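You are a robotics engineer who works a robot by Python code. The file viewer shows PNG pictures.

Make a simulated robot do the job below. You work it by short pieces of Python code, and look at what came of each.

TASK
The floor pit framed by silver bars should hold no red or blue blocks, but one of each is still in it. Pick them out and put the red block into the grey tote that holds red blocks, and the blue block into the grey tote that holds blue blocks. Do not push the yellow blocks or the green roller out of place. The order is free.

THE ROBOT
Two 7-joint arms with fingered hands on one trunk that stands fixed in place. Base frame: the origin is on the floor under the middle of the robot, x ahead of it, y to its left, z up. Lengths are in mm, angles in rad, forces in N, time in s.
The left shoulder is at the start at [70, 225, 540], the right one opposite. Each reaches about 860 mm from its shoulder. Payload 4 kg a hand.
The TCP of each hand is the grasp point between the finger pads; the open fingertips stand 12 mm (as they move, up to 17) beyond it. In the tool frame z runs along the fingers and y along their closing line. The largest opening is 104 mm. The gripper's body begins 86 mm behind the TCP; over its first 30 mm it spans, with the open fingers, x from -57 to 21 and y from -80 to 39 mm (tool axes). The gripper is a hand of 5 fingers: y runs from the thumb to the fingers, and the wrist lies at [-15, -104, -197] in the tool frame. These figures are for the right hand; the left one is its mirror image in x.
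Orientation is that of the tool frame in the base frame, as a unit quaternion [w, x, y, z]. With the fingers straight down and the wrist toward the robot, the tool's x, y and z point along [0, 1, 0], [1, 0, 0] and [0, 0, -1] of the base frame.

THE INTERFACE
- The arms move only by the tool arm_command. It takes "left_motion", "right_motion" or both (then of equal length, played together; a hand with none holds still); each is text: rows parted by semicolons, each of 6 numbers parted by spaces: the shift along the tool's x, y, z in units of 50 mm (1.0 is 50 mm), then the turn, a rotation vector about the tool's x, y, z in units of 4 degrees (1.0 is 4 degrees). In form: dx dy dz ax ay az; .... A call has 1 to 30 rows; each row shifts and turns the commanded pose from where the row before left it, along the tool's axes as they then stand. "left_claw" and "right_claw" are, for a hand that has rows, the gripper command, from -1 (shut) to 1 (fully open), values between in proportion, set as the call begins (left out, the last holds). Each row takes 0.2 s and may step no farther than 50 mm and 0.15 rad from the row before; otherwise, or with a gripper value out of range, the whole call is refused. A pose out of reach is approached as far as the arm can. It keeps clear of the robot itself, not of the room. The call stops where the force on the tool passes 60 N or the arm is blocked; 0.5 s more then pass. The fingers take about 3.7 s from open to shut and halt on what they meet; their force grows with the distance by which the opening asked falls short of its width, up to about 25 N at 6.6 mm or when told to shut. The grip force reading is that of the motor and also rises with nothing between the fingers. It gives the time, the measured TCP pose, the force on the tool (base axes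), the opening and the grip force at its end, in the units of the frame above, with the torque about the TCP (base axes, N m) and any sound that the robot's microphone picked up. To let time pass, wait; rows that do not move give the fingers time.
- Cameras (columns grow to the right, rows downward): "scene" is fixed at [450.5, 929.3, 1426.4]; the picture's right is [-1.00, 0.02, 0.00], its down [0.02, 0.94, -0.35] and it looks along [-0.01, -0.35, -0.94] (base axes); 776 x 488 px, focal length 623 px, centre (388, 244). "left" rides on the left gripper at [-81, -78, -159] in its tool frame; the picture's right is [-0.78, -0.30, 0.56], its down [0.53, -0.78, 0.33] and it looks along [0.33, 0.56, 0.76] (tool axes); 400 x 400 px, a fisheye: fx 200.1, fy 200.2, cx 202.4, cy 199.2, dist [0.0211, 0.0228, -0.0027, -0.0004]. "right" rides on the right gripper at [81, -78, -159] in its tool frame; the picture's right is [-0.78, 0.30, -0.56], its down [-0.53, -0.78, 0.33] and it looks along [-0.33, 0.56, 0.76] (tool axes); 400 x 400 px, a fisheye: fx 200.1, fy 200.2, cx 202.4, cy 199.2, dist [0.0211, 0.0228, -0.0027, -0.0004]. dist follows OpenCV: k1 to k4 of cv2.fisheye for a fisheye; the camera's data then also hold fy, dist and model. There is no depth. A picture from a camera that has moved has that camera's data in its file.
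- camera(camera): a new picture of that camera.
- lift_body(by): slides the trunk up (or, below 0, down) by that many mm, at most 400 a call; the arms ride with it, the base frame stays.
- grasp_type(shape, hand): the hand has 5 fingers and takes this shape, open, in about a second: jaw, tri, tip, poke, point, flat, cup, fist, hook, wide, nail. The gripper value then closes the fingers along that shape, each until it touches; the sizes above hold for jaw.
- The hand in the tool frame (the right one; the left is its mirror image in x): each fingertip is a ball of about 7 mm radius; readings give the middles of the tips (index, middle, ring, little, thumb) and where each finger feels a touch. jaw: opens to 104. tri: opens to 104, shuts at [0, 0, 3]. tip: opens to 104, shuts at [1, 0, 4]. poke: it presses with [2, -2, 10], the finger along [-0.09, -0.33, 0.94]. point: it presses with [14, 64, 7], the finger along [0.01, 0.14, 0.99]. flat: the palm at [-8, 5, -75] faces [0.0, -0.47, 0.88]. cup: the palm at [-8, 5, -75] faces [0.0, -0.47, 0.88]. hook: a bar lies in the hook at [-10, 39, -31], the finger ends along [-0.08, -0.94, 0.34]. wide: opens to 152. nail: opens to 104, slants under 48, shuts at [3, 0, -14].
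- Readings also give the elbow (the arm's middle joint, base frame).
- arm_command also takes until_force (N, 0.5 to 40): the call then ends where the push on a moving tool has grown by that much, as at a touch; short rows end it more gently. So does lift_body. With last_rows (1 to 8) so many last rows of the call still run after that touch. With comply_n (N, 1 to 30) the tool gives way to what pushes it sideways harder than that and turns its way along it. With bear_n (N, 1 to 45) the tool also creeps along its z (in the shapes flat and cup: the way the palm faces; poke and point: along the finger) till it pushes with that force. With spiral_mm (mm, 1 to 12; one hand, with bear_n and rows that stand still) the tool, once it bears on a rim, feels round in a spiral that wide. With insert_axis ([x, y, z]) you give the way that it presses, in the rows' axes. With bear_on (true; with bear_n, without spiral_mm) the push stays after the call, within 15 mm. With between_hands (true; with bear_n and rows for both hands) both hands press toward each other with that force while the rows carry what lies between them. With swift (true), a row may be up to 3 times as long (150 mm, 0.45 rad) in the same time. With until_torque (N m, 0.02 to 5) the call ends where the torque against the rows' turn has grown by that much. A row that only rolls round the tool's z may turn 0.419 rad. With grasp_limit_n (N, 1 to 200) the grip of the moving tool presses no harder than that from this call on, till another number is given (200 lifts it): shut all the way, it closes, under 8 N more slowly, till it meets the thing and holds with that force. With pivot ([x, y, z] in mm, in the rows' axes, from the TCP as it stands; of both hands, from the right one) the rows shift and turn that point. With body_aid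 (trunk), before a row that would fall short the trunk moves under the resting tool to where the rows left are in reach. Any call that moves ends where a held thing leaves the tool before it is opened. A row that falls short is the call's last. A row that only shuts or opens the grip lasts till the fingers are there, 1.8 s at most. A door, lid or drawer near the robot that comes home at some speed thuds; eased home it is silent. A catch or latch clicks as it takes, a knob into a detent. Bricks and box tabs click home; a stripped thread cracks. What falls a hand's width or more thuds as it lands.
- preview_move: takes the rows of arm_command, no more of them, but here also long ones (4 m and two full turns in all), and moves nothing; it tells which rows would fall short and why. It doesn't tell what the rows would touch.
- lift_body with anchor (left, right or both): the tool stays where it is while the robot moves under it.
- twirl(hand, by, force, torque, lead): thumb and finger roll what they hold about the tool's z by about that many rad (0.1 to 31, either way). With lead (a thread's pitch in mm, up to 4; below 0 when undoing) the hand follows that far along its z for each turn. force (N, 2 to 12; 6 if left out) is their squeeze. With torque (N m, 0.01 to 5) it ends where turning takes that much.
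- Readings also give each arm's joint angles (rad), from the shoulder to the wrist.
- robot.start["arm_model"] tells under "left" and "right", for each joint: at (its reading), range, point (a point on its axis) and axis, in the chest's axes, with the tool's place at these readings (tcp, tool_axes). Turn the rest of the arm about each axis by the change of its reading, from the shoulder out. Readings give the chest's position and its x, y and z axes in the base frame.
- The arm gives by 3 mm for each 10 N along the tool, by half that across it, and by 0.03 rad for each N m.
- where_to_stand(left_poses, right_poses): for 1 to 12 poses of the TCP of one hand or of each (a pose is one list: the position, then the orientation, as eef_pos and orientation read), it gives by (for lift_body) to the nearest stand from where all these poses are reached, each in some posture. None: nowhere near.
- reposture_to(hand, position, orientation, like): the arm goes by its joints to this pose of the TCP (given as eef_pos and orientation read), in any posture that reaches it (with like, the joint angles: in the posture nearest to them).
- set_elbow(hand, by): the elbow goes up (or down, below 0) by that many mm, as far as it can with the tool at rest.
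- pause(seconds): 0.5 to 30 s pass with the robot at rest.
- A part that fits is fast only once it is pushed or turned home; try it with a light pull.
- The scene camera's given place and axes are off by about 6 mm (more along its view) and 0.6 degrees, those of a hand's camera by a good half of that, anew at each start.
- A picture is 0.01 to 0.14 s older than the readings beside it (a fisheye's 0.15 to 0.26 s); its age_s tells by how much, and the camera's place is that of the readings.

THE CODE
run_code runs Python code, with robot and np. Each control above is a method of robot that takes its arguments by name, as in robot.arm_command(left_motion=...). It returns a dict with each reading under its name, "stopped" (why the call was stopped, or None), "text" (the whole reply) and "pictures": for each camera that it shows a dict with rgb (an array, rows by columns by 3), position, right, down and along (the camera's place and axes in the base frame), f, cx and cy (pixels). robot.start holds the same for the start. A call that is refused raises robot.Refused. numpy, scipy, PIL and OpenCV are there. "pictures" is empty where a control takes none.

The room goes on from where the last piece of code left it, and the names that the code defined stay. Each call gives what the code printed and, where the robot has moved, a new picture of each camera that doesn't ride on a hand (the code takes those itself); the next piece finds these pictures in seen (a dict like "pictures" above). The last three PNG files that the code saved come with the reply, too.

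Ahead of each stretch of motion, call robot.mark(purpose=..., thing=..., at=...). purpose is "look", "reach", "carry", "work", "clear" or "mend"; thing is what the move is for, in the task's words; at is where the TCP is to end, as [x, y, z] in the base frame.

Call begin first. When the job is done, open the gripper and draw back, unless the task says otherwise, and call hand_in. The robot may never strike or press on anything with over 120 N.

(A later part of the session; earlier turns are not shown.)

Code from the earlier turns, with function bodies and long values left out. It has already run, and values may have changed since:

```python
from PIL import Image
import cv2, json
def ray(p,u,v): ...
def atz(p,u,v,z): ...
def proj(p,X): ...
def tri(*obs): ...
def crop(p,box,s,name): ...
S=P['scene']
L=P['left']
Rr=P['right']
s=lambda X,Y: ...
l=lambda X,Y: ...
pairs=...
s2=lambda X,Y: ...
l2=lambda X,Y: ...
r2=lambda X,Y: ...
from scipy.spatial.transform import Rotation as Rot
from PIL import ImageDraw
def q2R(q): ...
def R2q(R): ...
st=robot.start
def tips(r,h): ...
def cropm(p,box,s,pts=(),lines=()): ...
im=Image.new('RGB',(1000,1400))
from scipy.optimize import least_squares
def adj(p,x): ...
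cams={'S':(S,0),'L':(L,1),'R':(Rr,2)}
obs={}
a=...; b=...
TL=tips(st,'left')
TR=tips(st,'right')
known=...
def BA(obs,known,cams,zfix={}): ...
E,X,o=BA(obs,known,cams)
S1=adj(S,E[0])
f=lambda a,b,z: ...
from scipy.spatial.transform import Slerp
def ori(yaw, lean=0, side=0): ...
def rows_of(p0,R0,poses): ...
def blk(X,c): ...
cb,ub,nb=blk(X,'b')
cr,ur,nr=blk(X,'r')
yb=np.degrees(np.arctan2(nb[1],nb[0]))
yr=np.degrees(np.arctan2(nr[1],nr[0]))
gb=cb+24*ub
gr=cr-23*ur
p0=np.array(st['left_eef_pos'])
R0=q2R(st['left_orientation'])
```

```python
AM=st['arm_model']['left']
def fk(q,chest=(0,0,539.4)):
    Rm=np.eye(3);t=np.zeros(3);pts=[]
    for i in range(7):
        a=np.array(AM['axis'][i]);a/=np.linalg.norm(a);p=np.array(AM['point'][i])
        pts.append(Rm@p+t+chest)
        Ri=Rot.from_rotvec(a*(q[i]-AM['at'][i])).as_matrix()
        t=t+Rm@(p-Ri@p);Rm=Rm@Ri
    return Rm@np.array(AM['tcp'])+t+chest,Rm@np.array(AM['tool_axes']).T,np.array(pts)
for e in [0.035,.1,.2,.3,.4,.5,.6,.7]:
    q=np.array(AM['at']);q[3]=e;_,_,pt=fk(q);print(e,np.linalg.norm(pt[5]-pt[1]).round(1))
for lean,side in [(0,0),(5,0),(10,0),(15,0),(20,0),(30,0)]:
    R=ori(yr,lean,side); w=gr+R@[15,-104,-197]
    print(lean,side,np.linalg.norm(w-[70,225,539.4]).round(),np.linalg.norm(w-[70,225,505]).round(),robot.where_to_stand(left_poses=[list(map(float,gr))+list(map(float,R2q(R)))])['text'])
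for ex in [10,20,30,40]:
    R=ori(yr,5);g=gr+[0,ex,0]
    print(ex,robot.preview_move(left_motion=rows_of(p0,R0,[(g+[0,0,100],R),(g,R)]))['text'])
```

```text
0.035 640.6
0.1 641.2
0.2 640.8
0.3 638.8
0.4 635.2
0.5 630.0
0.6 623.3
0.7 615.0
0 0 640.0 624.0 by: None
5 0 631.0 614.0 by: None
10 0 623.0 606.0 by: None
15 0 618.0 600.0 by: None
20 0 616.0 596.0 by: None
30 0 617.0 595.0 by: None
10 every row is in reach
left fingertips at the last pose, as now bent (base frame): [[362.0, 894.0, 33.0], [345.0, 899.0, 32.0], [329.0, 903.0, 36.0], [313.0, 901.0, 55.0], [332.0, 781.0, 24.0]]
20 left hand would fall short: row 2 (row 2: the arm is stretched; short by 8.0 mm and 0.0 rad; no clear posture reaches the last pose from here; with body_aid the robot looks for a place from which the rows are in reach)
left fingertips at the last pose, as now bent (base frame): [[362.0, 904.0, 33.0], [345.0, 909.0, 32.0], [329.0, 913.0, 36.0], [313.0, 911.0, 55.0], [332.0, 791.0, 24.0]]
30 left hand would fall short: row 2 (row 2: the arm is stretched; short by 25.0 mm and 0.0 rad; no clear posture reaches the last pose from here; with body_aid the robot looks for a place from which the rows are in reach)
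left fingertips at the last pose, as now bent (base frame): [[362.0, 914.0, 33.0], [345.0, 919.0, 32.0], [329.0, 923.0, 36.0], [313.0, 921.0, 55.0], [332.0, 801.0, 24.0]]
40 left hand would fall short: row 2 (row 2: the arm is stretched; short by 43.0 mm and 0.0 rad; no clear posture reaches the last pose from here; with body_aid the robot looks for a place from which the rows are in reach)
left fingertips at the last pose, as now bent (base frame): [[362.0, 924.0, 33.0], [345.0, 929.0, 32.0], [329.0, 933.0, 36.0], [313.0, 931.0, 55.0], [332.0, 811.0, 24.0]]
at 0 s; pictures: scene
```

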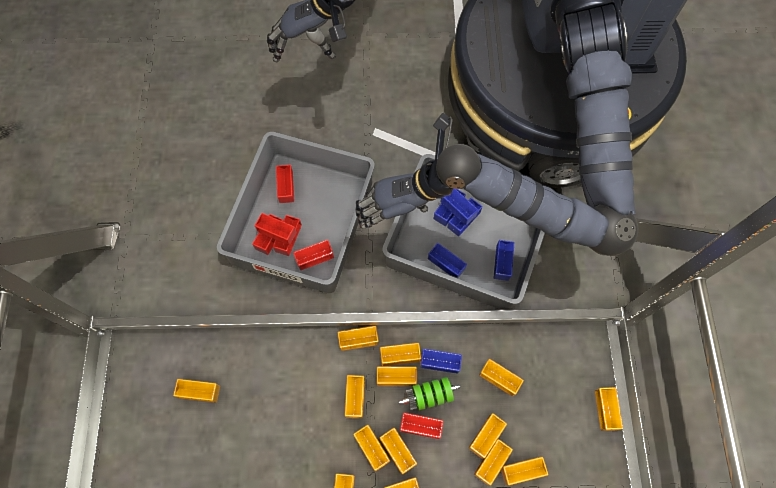

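```python
def ortho(p,x0,x1,y0,y1,z,sc=2,grid=50):
    # picture: right = -x, down = +y (like the scene camera)
    xs=np.arange(x1,x0,-1/sc);ys=np.arange(y0,y1,1/sc);XX,YY=np.meshgrid(xs,ys)
    uv=proj(p,np.stack([XX,YY,np.full_like(XX,z)],-1)).astype(np.float32)-0.5
    im=Image.fromarray(cv2.remap(p['rgb'],uv[...,0],uv[...,1],cv2.INTER_CUBIC));d=ImageDraw.Draw(im)
    for x in range(int(np.ceil(x0/grid)*grid),x1,grid):
        d.text(((x1-x)*sc,0),str(x),fill=(0,255,255))
        for y in range(int(np.ceil(y0/grid)*grid),y1,grid):
            u,v=(x1-x)*sc,(y-y0)*sc; d.line((u-4,v,u+4,v),fill=(0,255,255));d.line((u,v-4,u,v+4),fill=(0,255,255)); d.text((0,v),str(y),fill=(0,255,255))
    return im
L1=adj(L,E[1])
ortho(L1,30,480,180,600,43,2.4).save('a.png')
ortho(S1,420,860,100,560,43,2.4).save('l.png')
for q in [(690,645),(965,605),(685,960),(790,290),(565,372),(870,445)]: print(atz(L1,q[0]/2.5,q[1]/2.5,4).round())
```

```text
[431. 446.   4.]
[332. 210.   4.]
[147. 566.   4.]
[709. 139.   4.]
[809. 425.   4.]
[503. 196.   4.]
at 0 s; pictures: a.png, l.png
```

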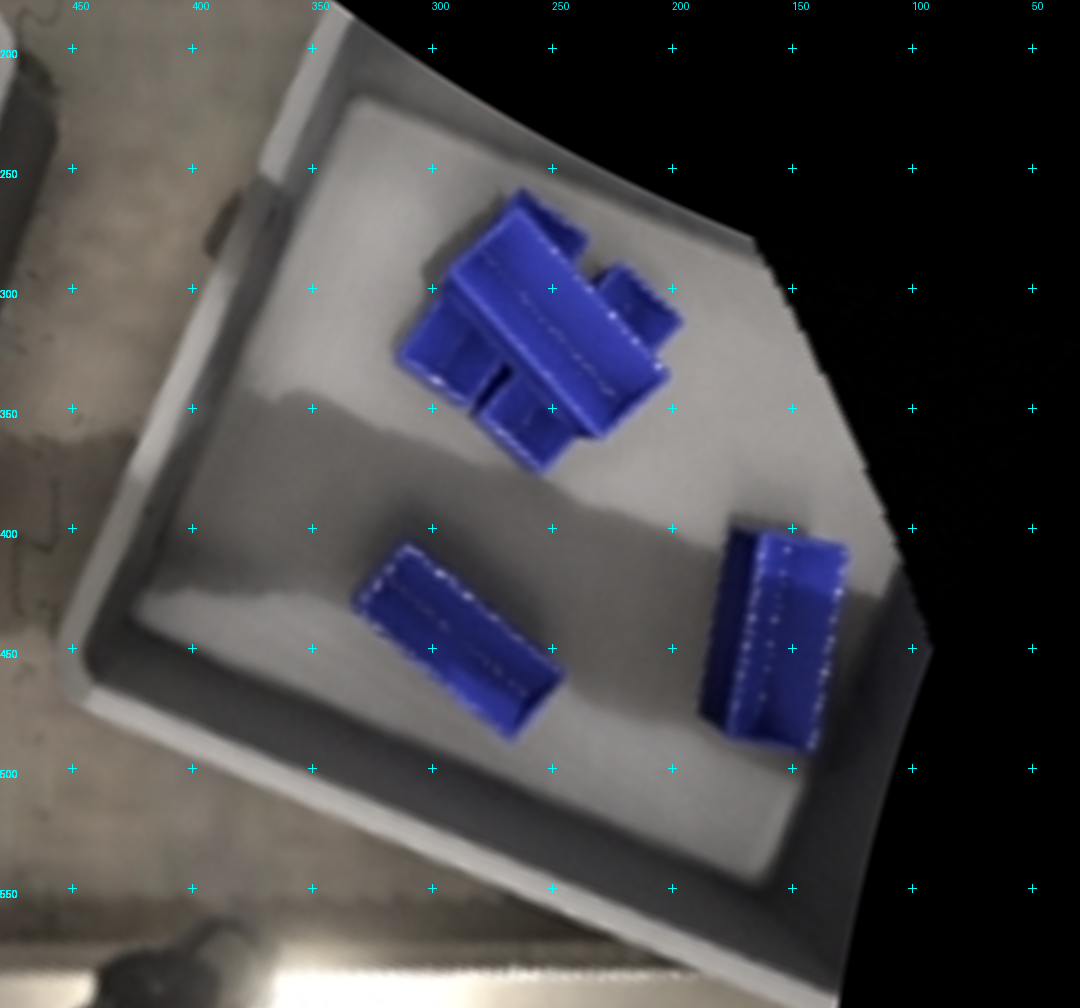

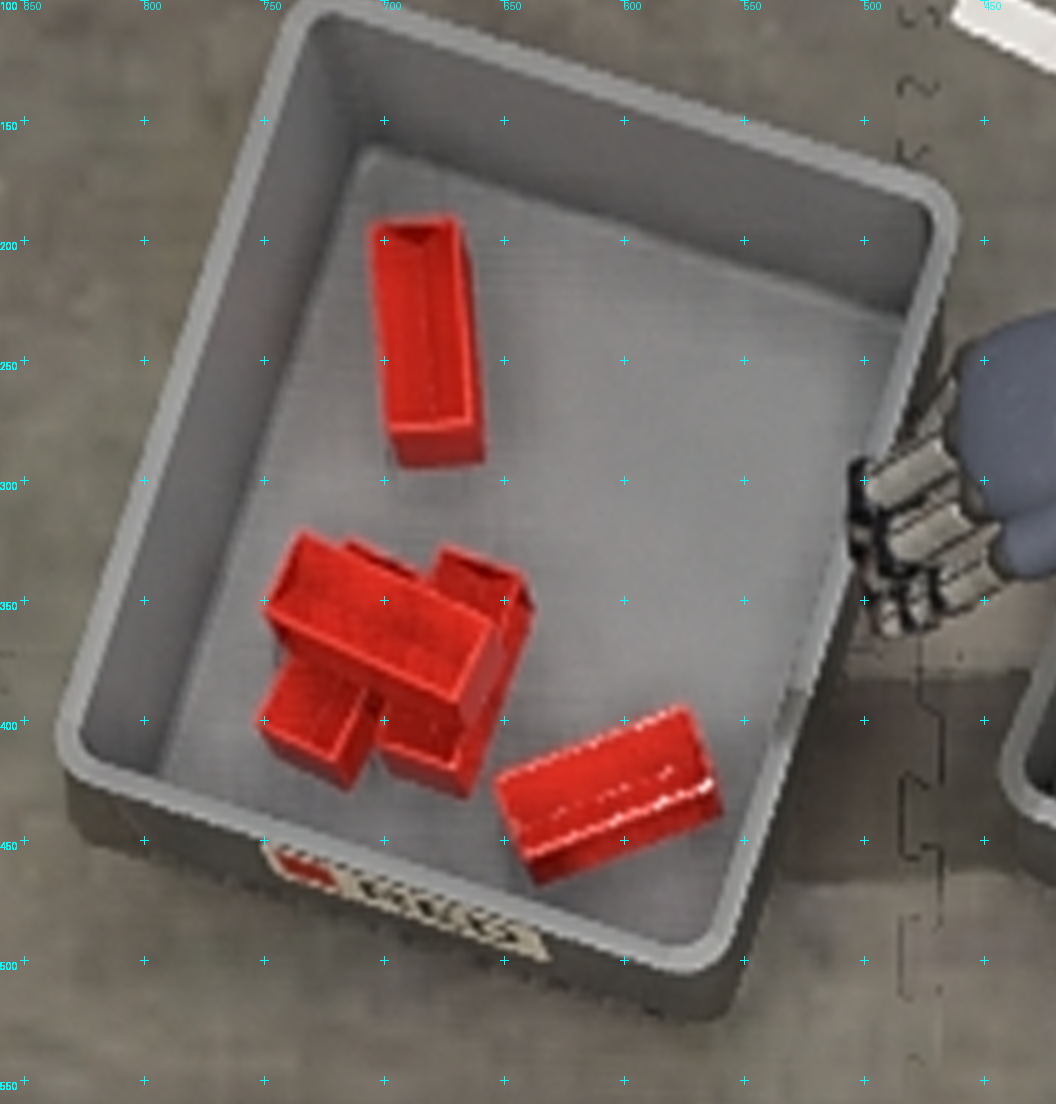

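```python
from math import comb
def bez(ctrl,Ra,Rb,n,rot=(0,1)):
    ctrl=np.array(ctrl,float);m=len(ctrl)-1;tt=np.linspace(0,1,400)
    C=sum(comb(m,i)*((1-tt)**(m-i)*tt**i)[:,None]*ctrl[i] for i in range(m+1))
    sl=np.r_[0,np.cumsum(np.linalg.norm(np.diff(C,axis=0),axis=1))];sl/=sl[-1]
    sp=Slerp([0,1],Rot.from_matrix([Ra,Rb]));out=[]
    for k in range(1,n+1):
        t=k/n;e=0.35*t+0.65*(3*t*t-2*t**3)
        out.append((np.array([np.interp(e,sl,C[:,j]) for j in range(3)]),sp(np.clip((e-rot[0])/(rot[1]-rot[0]),0,1)).as_matrix()))
    return out
def pose(r): return np.array(r['left_eef_pos']),q2R(r['left_orientation'])
def show(r): print('\n'.join(x for x in r['text'].split('\n') if not x.startswith('right') and not x.startswith('chest axes')))
hb=gb+[0,0,65];Rb=ori(yb,10)
robot.mark(purpose='reach',thing='blue block',at=[float(v) for v in gb])
r=robot.lift_body(by=-32)
r=robot.grasp_type(shape='tri',hand='left')
p,R=pose(r)
rows=rows_of(p,R,bez([p,hb+[0,-20,130],hb],R,Rb,16,(0,0.9)))
print(robot.preview_move(left_motion=rows)['text'])
r=robot.arm_command(left_motion=rows,left_claw=-0.02); show(r)
L2=robot.camera(camera='left')['pictures']['left']; S2=robot.camera(camera='scene')['pictures']['scene']; rH=r
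box=lambda c:[X[c+k] for k in 'ABCDA']
cropm(adj(L2,E[1]),(80,120,320,360),5,tips(r,'left'),[box('b'),box('r')]).save('l.png')
cropm(adj(S2,E[0]),(370,290,510,450),7,tips(r,'left')).save('a.png')
```

```text
every row is in reach
left fingertips at the last pose, as now bent (base frame): [[359.0, 735.0, 100.0], [342.0, 739.0, 100.0], [314.0, 668.0, 143.0], [302.0, 668.0, 148.0], [331.0, 623.0, 81.0]]
time: 5.7
left_eef_pos: [339.2, 680.3, 92.5]
left_orientation: [0.006, 0.088, 0.992, 0.086]
left_contact_force: [-0.1, -0.6, -0.4]
left_torque: [0.02, -0.01, -0.01]
left_gripper_width: 50.5
left_gripper_force: 0.0
left_shape: tri
left_fingertips: [[-9.1, 31.8, 4.4], [8.6, 33.1, 4.8], [25.3, -6.8, -54.9], [36.9, -8.3, -62.0], [0.1, -32.6, 3.4]]
left_joint angles: [-0.279, 0.632, 0.515, 1.655, -0.035, -1.272, 1.114]
left_elbow: [13.7, 427.5, 249.2]
left joints allow a turn about the tool's z of: [1.047, -2.618]
trunk travel left (down, up): [-3.0, 937.0]
chest position: [-0.2, 0.0, 508.1]
at 6 s; pictures: scene, l.png, a.png
```

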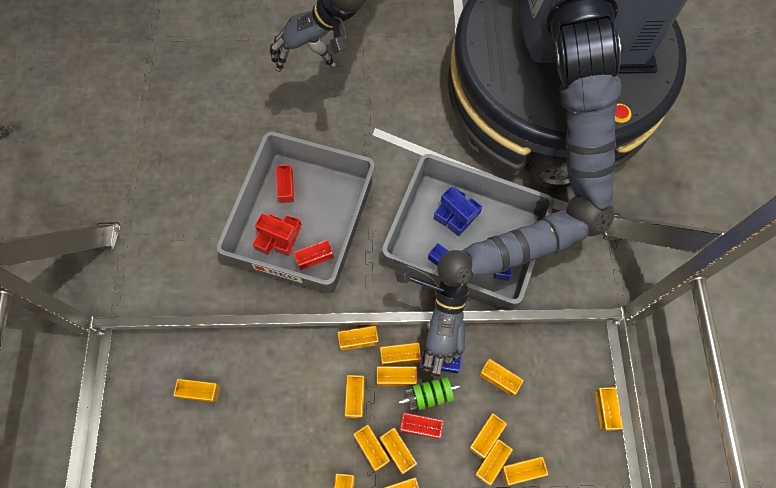

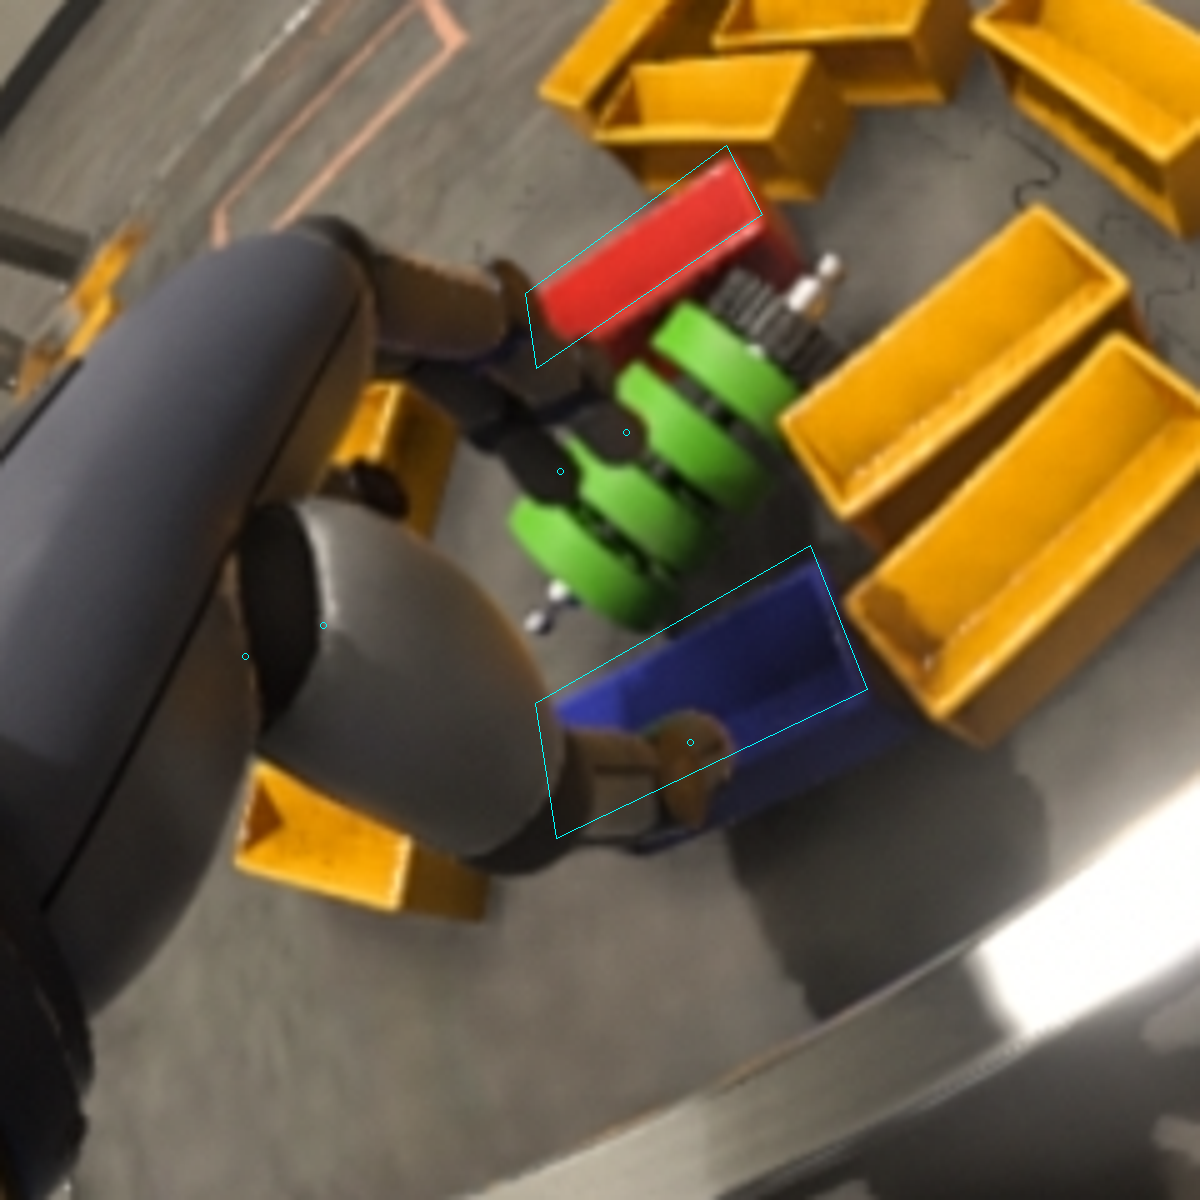

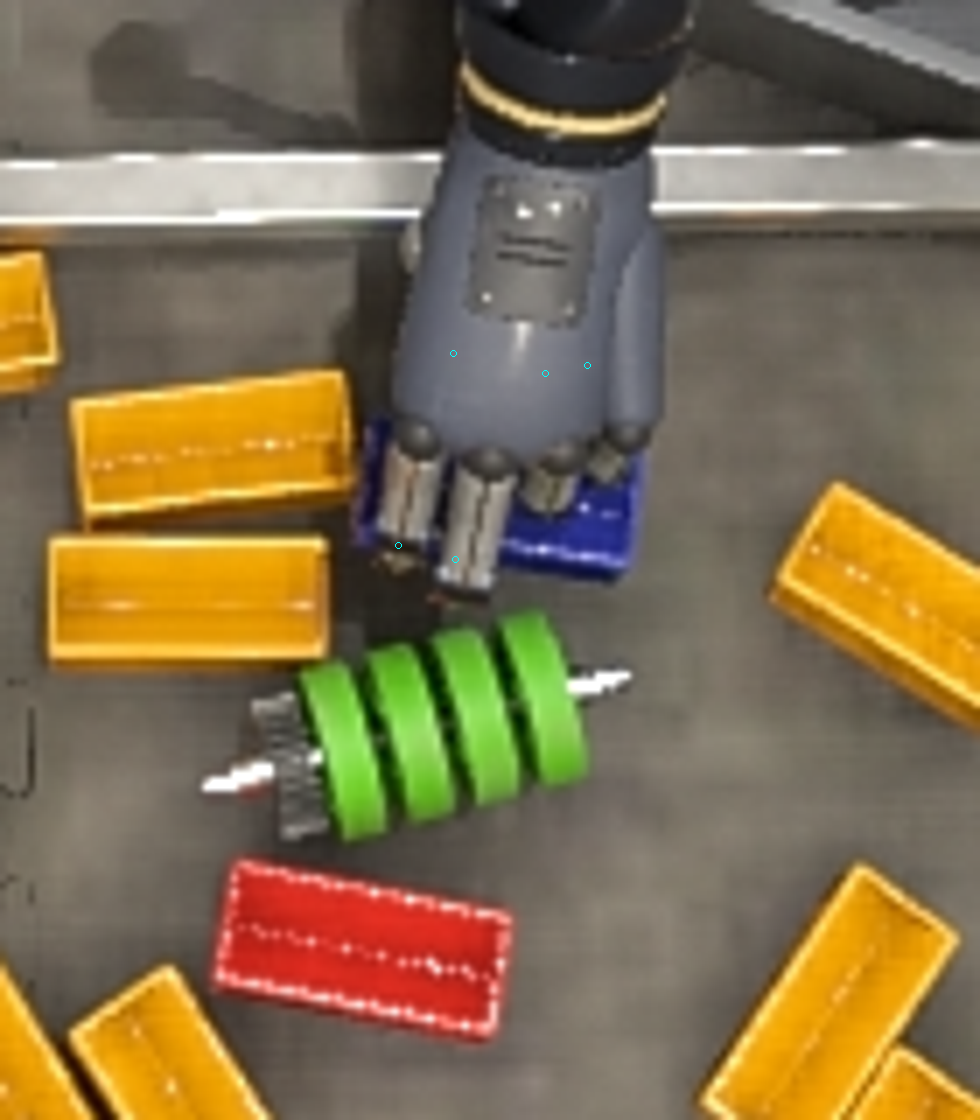

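```python
cams['L2']=(L2,1)
for k,q in {'bD':(813,557),'bA':(868,697),'rD':(733,155),'rA':(767,222),'y1':(938,720),'y1b':(845,605),'y2':(842,518),'y2b':(779,421),'ax1':(830,262),'ax2':(533,627)}.items():
    obs[k].append(('L2',80+q[0]/5,120+q[1]/5))
T2=tips(rH,'left')
known+=[('L2',80+620/5,120+435/5,T2[0]),('L2',80+554/5,120+476/5,T2[1]),('L2',80+694/5,120+748/5,T2[4])]
for zf in [{}, {k:38.5 for k in obs if k[0] in 'bry'}]:
    E,X,o=BA(obs,known,cams,zf); print(E,o.cost)
    for k in X:
        if k[0]!='t': print(k,X[k].round(1),end='; ')
    print();print(blk(X,'b'),blk(X,'r'))
cropm(adj(L2,E[1]),(170,200,290,310),10,tips(r,'left'),[box('b'),box('r')]).save('l.png')
```

```text
[[ 1.918  3.003 -5.359  0.003  0.006 -0.   ]
 [-0.716 -1.625  2.706 -0.     0.004 -0.005]
 [ 1.506 -0.712 -0.683  0.002  0.001  0.002]] 14.94639032887155
bA [356.  657.2  38. ]; bB [270.4 671.6  38.2]; bC [277.  709.7  36.9]; bD [362.2 694.9  37.7]; rA [405.6 795.1  38. ]; rB [319.1 813.2  38.1]; rC [326.5 851.1  36.4]; rD [412.7 833.5  36.6]; ax1 [412.7 773.5  29.6]; ax2 [278.2 741.7  28. ]; y1 [365.5 644.   36.7]; y1b [361.9 680.7  35.7]; y2 [372.9 697.8  38.2]; y2b [373.5 735.6  35.8]; 
(array([316.407, 683.381,  37.728]), array([ 0.986, -0.168,  0.   ]), array([0.168, 0.986, 0.   ])) (array([366.   , 823.245,  37.266]), array([ 0.979, -0.202,  0.   ]), array([0.202, 0.979, 0.   ]))
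[[ 2.082  3.539 -3.676  0.004  0.006 -0.   ]
 [-0.648 -1.559  2.538  0.     0.004 -0.005]
 [ 1.501 -0.751 -0.743  0.002  0.001  0.002]] 15.802125836303087
bA [356.2 656.8  38.9]; bB [270.7 671.   38.8]; bC [277.4 708.9  38.3]; bD [362.4 694.3  38.7]; rA [405.7 794.3  38.8]; rB [319.4 812.3  38.8]; rC [326.8 850.1  38.1]; rD [412.7 832.4  37.9]; ax1 [412.7 772.7  30.6]; ax2 [278.7 741.   29.1]; y1 [365.8 643.4  38.3]; y1b [362.2 679.8  37.6]; y2 [373.  697.3  39. ]; y2b [373.7 734.5  37.5]; 
(array([316.683, 682.781,  38.685]), array([ 0.986, -0.167,  0.   ]), array([0.167, 0.986, 0.   ])) (array([366.155, 822.287,  38.403]), array([ 0.979, -0.203,  0.   ]), array([0.203, 0.979, 0.   ]))
at 6 s; pictures: l.png
```

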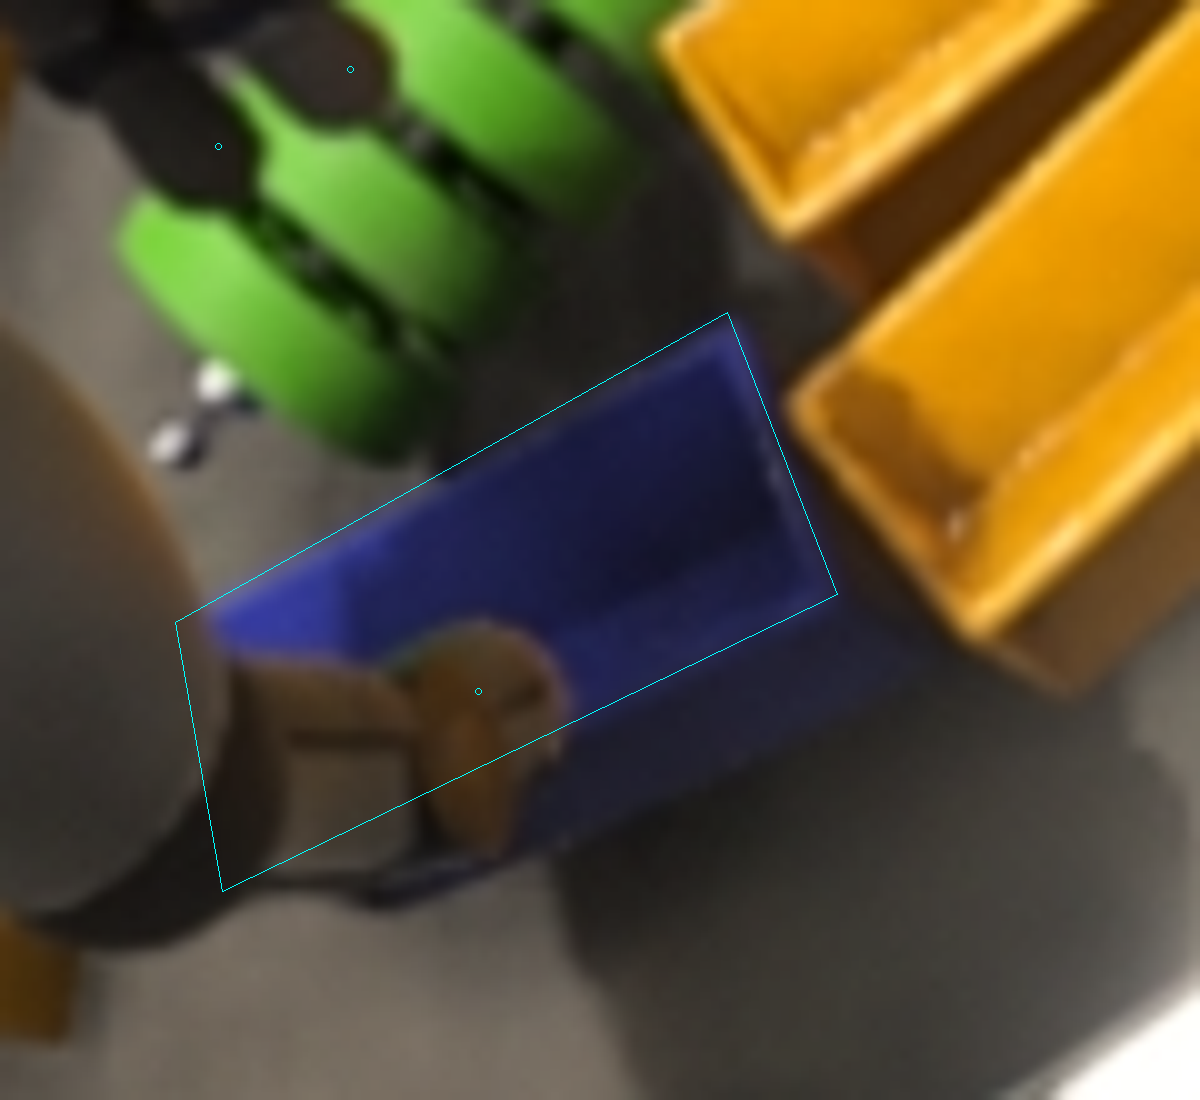

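```python
cb,ub,nb=blk(X,'b'); cr,ur,nr=blk(X,'r')
gb=cb+25*ub-1.7*nb; gb[2]=25
robot.mark(purpose='reach',thing='blue block',at=[float(v) for v in gb])
p,R=pose(r)
r=robot.arm_command(left_motion=rows_of(p,R,bez([p,gb+[0,0,40],gb],R,Rb,7,(0,.5))),until_force=5); show(r)
def look(r,lines=(),lb=(120,150,320,350),sb=(370,290,510,450)):
    Lx=robot.camera(camera='left')['pictures']['left']; Sx=robot.camera(camera='scene')['pictures']['scene']
    cropm(adj(Lx,E[1]),lb,1000//(lb[2]-lb[0]),tips(r,'left')[[0,1,4]],lines).save('l.png')
    cropm(adj(Sx,E[0]),sb,1000//(sb[2]-sb[0]),tips(r,'left')[[0,1,4]]).save('a.png'); return Lx,Sx
L3,S3=look(r,[box('b')])
```

```text
time: 8.9
left_eef_pos: [341.8, 676.7, 27.9]
left_orientation: [0.01, 0.082, 0.993, 0.086]
left_contact_force: [0.5, -0.6, 1.3]
left_torque: [-0.02, 0.01, -0.04]
left_gripper_width: 50.5
left_gripper_force: 0.0
left_shape: tri
left_fingertips: [[-9.1, 31.8, 4.4], [8.6, 33.1, 4.8], [25.3, -6.8, -54.9], [36.9, -8.3, -62.0], [0.1, -32.6, 3.4]]
left_joint angles: [-0.229, 0.571, 0.429, 1.478, -0.136, -1.114, 1.201]
left_elbow: [27.6, 409.8, 236.7]
left joints allow a turn about the tool's z of: [1.222, -2.094]
trunk travel left (down, up): [-3.0, 937.0]
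chest position: [-0.2, 0.0, 508.5]
at 9 s; pictures: scene, l.png, a.png
```

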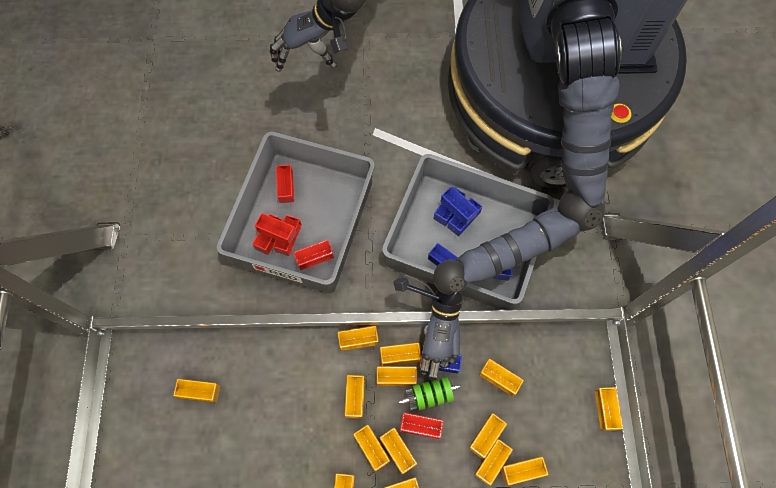

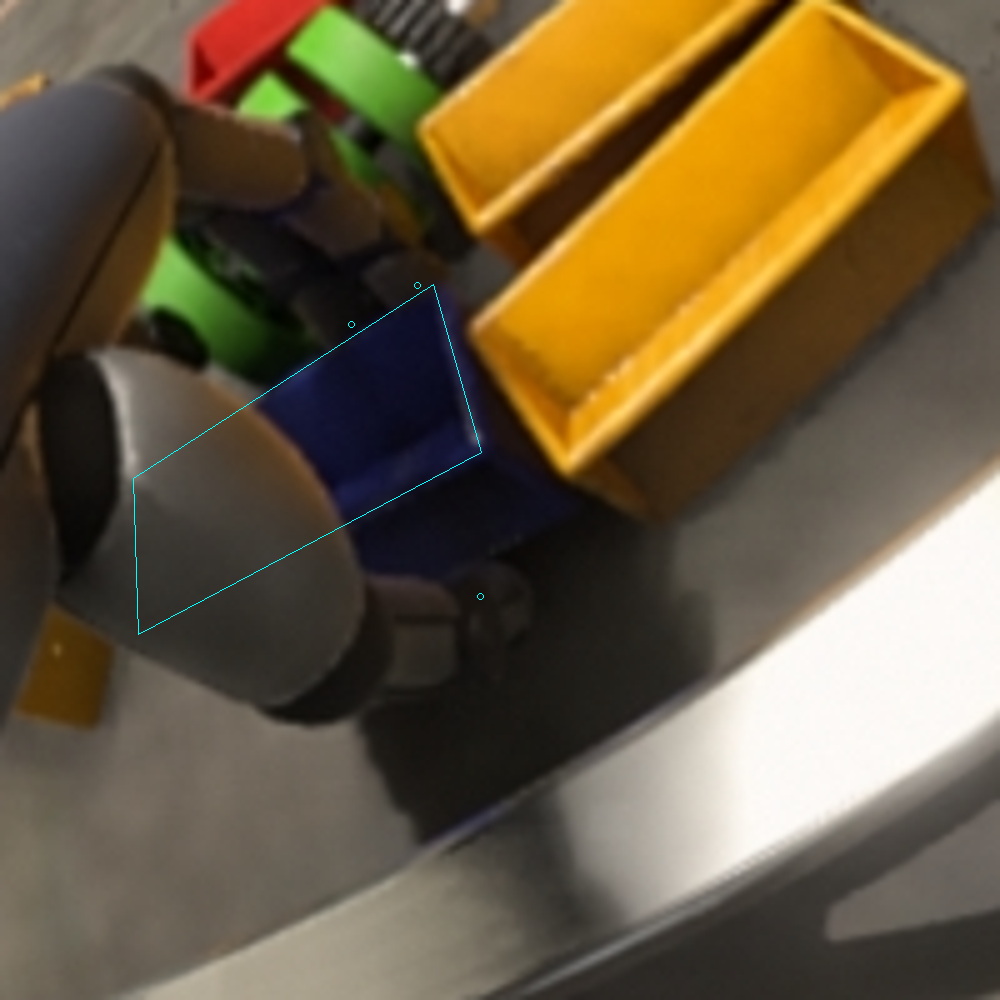

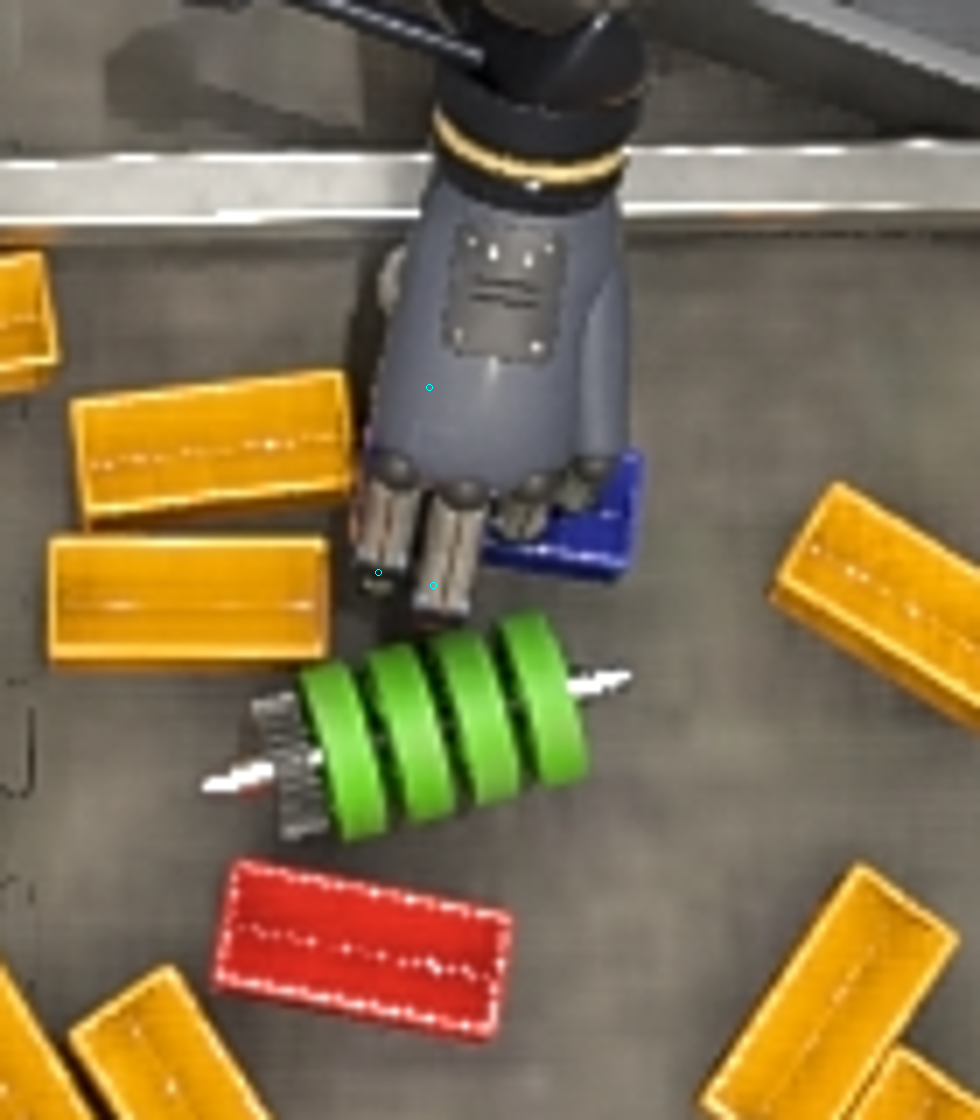

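```python
print(r['stopped'])
p,R=pose(r)
r=robot.arm_command(left_motion=rows_of(p,R,[(p+[0,0,-2.5],R)]*5),left_claw=-1,grasp_limit_n=12); show(r)
L4,S4=look(r,[box('b')])
```

```text
None
time: 10.3
left_eef_pos: [342.4, 677.0, 23.9]
left_orientation: [0.01, 0.082, 0.993, 0.086]
left_contact_force: [-0.1, 0.5, 0.2]
left_mean force: [0.19, -0.11, -0.03]
left_torque: [-0.02, -0.01, 0.01]
left_gripper_width: 14.4
left_gripper_force: 0.0
left_shape: tri
left_fingertips: [[-8.7, 15.0, 4.1], [8.7, 13.0, 4.3], [25.3, -6.8, -54.9], [36.9, -8.3, -62.0], [-0.2, -19.0, 3.9]]
left_touch: [[-10.6, 17.0, -9.7], -, -, -, [-0.9, -18.1, -5.0]]
left_joint angles: [-0.222, 0.569, 0.426, 1.468, -0.143, -1.105, 1.204]
left_elbow: [28.2, 409.9, 237.7]
left joints allow a turn about the tool's z of: [1.222, -2.094]
trunk travel left (down, up): [-3.0, 937.0]
chest position: [-0.3, 0.0, 508.5]
at 10 s; pictures: scene, l.png, a.png
```

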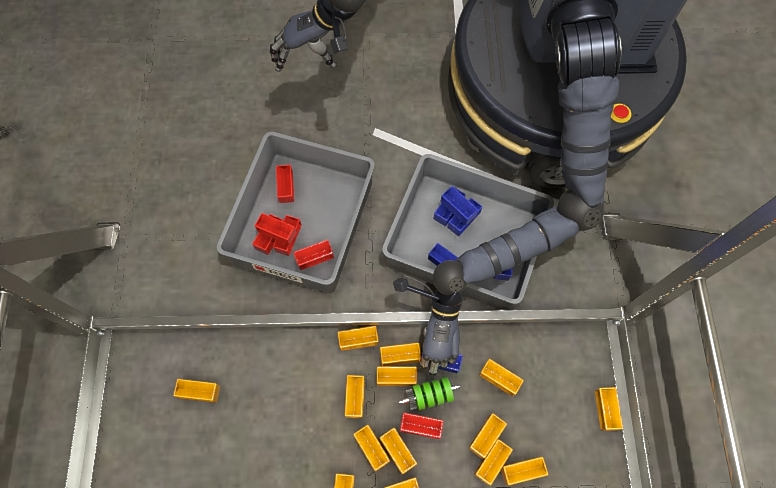

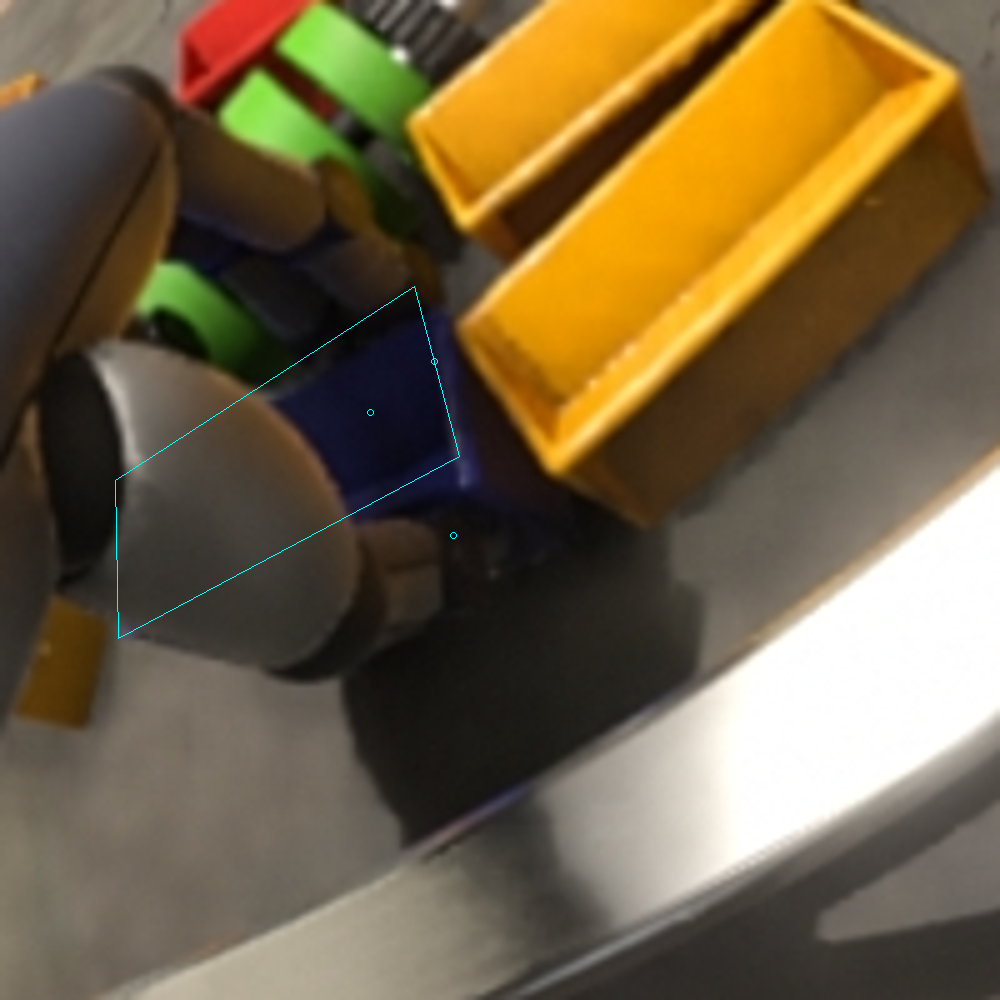

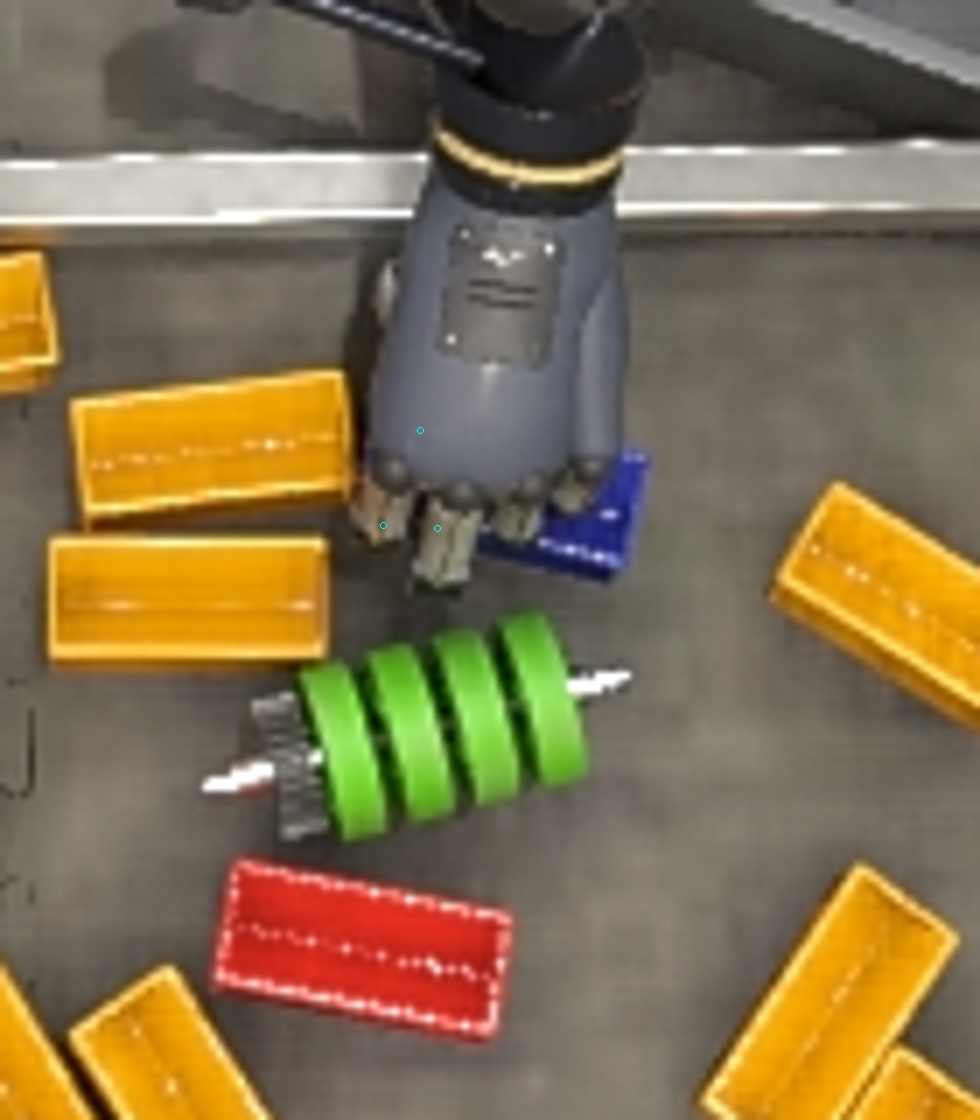

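```python
c=robot.camera(camera='left'); print(c['text'], c.keys())
Lx=c['pictures']['left']
def bright(p,g=0.5): q=dict(p); q['rgb']=(255*(p['rgb']/255.)**g).astype(np.uint8); return q
cropm(adj(bright(Lx),E[1]),(130,160,290,320),7).save('l.png')
cropm(adj(bright(L2,.7),E[1]),(170,70,370,230),6).save('a.png')
```

```text
taken dict_keys(['stopped', 'text', 'taken', 'pictures'])
at 10 s; pictures: l.png, a.png
```

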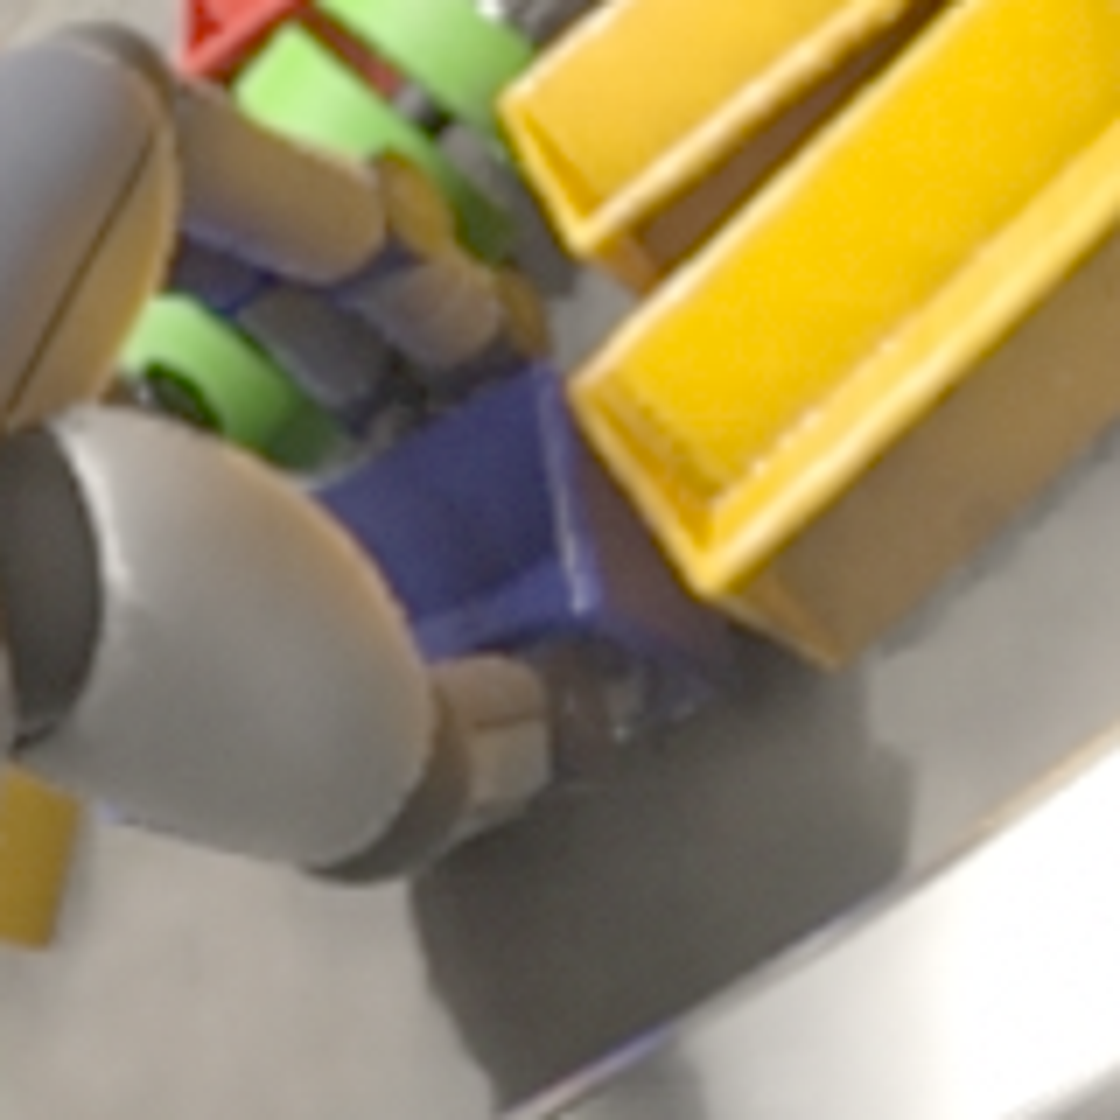

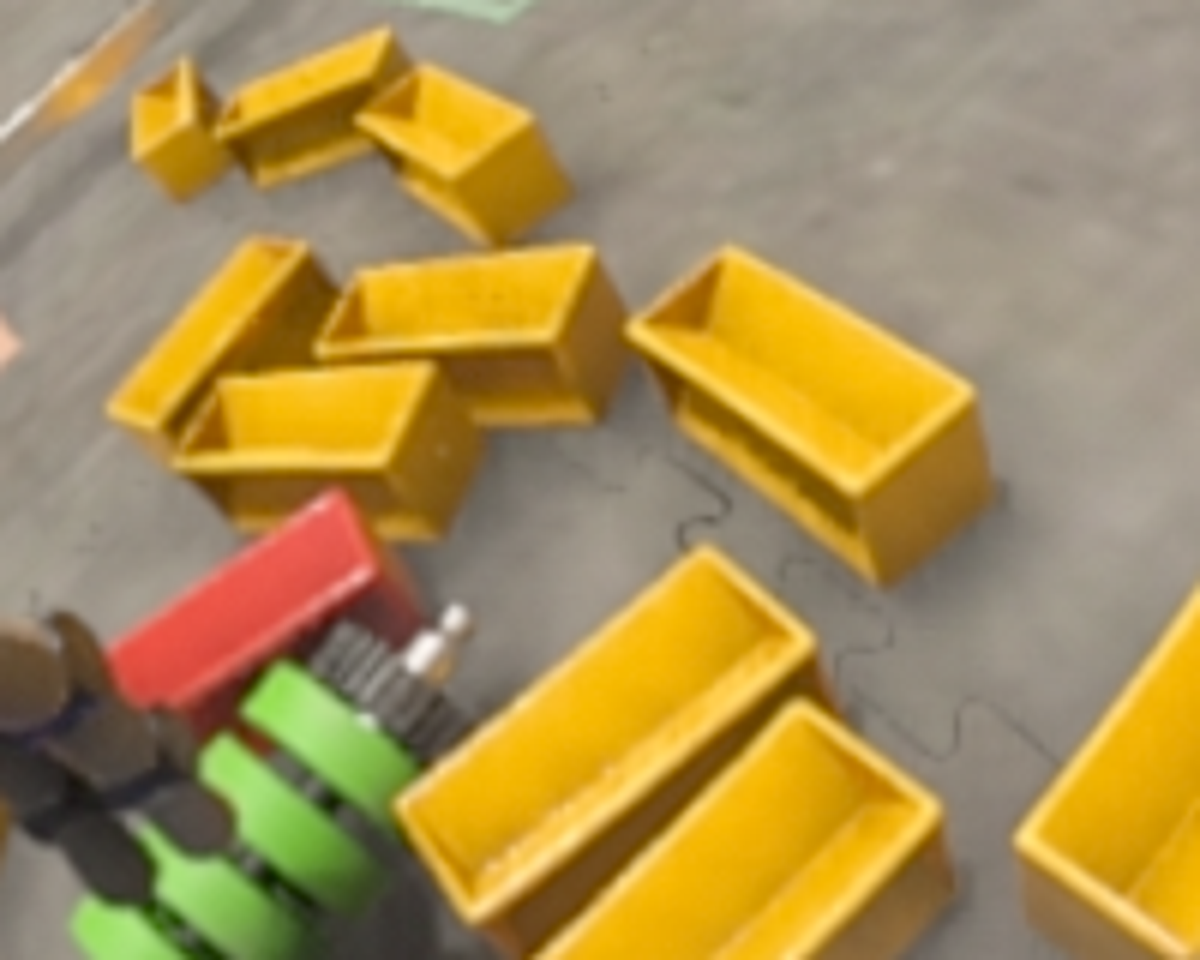

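```python
r=robot.pause(seconds=0.5); show(r)
```

```text
time: 10.8
left_eef_pos: [342.3, 676.9, 23.5]
left_orientation: [0.009, 0.082, 0.993, 0.086]
left_contact_force: [-0.2, 1.0, -0.2]
left_mean force: [-0.32, 0.15, 0.46]
left_torque: [-0.01, 0.0, 0.01]
left_gripper_width: 13.5
left_gripper_force: 12.1
left_shape: tri
left_fingertips: [[-8.9, 14.6, 3.9], [8.9, 9.4, 4.1], [25.3, -6.1, -56.0], [36.9, -8.3, -62.0], [0.0, -18.7, 3.1]]
left_touch: [[-8.8, 17.4, -9.7], [8.8, 18.0, -10.0], -, -, [-1.4, -18.2, -5.0]]
left_joint angles: [-0.222, 0.569, 0.426, 1.466, -0.143, -1.105, 1.204]
left_elbow: [28.2, 409.9, 237.7]
trunk travel left (down, up): [-3.0, 937.0]
chest position: [-0.2, 0.0, 508.5]
at 11 s; pictures: scene
```

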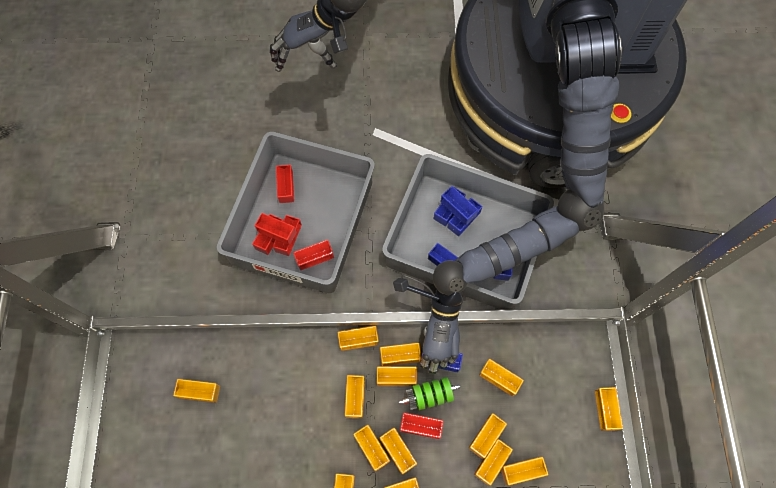

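```python
L5,S5=look(r,[box('b')])
polys=[([(311,406),(333,432),(267,489),(245,461)],40),([(315,328),(285,350),(236,279),(263,258)],40),([(282,353),(254,378),(196,314),(222,289)],40),([(296,299),(272,276),(214,339),(239,363)],78),([(163,402),(127,408),(142,493),(178,488)],40)]
tote=[(429,444),(333,211),(54,331),(150,563)]
def dmap(h):
    m=np.zeros((700,900),np.uint8);cv2.fillPoly(m,[np.int32(tote)],1)
    for pl,z in polys:
        if z>h: cv2.fillPoly(m,[np.int32(pl)],0)
    return cv2.distanceTransform(m,cv2.DIST_L2,5)
D=[dmap(0),dmap(50),dmap(85)]
mdl=[(a,b,0,0) for a in np.linspace(-70,18,12) for b in (-20,0,20)]+[(0,-31,8,0),(2,-35,9,0),(9,31,8,0),(-9,32,8,0),(-11,38,8,0),(-12,42,8,1),(5,-48,19,1),(16,20,8,2),(-30,10,9,1),(-48,5,9,1),(-50,-40,9,2)]
mdl=np.array(mdl);best=[]
xs,ys=np.meshgrid(np.arange(150,430,2),np.arange(230,540,2))
for yaw in range(-20,121,10):
    a=np.radians(yaw);n=np.array([np.cos(a),np.sin(a)]);u=np.array([n[1],-n[0]])
    cl=np.min([D[int(k)][np.int32(ys+A*u[1]+B*n[1]),np.int32(xs+A*u[0]+B*n[0])]-rr for A,B,rr,k in mdl],0)
    for nm,mk in [('all',xs>0),('x>300',xs>300)]:
        c2=np.where(mk,cl,-99);i=np.unravel_index(c2.argmax(),cl.shape);print(yaw,nm,xs[i],ys[i],cl[i].round(1),end=' | ')
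    print()
```

```text
-20 all 184 378 7.0 | -20 x>300 332 354 6.6 | 
-10 all 190 380 8.0 | -10 x>300 350 386 5.2 | 
0 all 216 404 8.6 | 0 x>300 356 390 5.0 | 
10 all 222 404 13.2 | 10 x>300 362 394 2.8 | 
20 all 228 400 11.4 | 20 x>300 368 398 1.4 | 
30 all 234 396 9.2 | 30 x>300 354 354 1.0 | 
40 all 236 398 5.4 | 40 x>300 352 346 3.6 | 
50 all 348 342 5.6 | 50 x>300 348 342 5.6 | 
60 all 352 350 8.6 | 60 x>300 352 350 8.6 | 
70 all 188 356 9.4 | 70 x>300 356 360 9.2 | 
80 all 188 366 11.0 | 80 x>300 354 372 7.2 | 
90 all 190 368 6.4 | 90 x>300 352 380 5.0 | 
100 all 178 356 1.8 | 100 x>300 350 382 0.6 | 
110 all 178 360 3.2 | 110 x>300 326 344 0.0 | 
120 all 242 422 5.6 | 120 x>300 324 352 0.0 |
at 11 s; pictures: l.png, a.png
```

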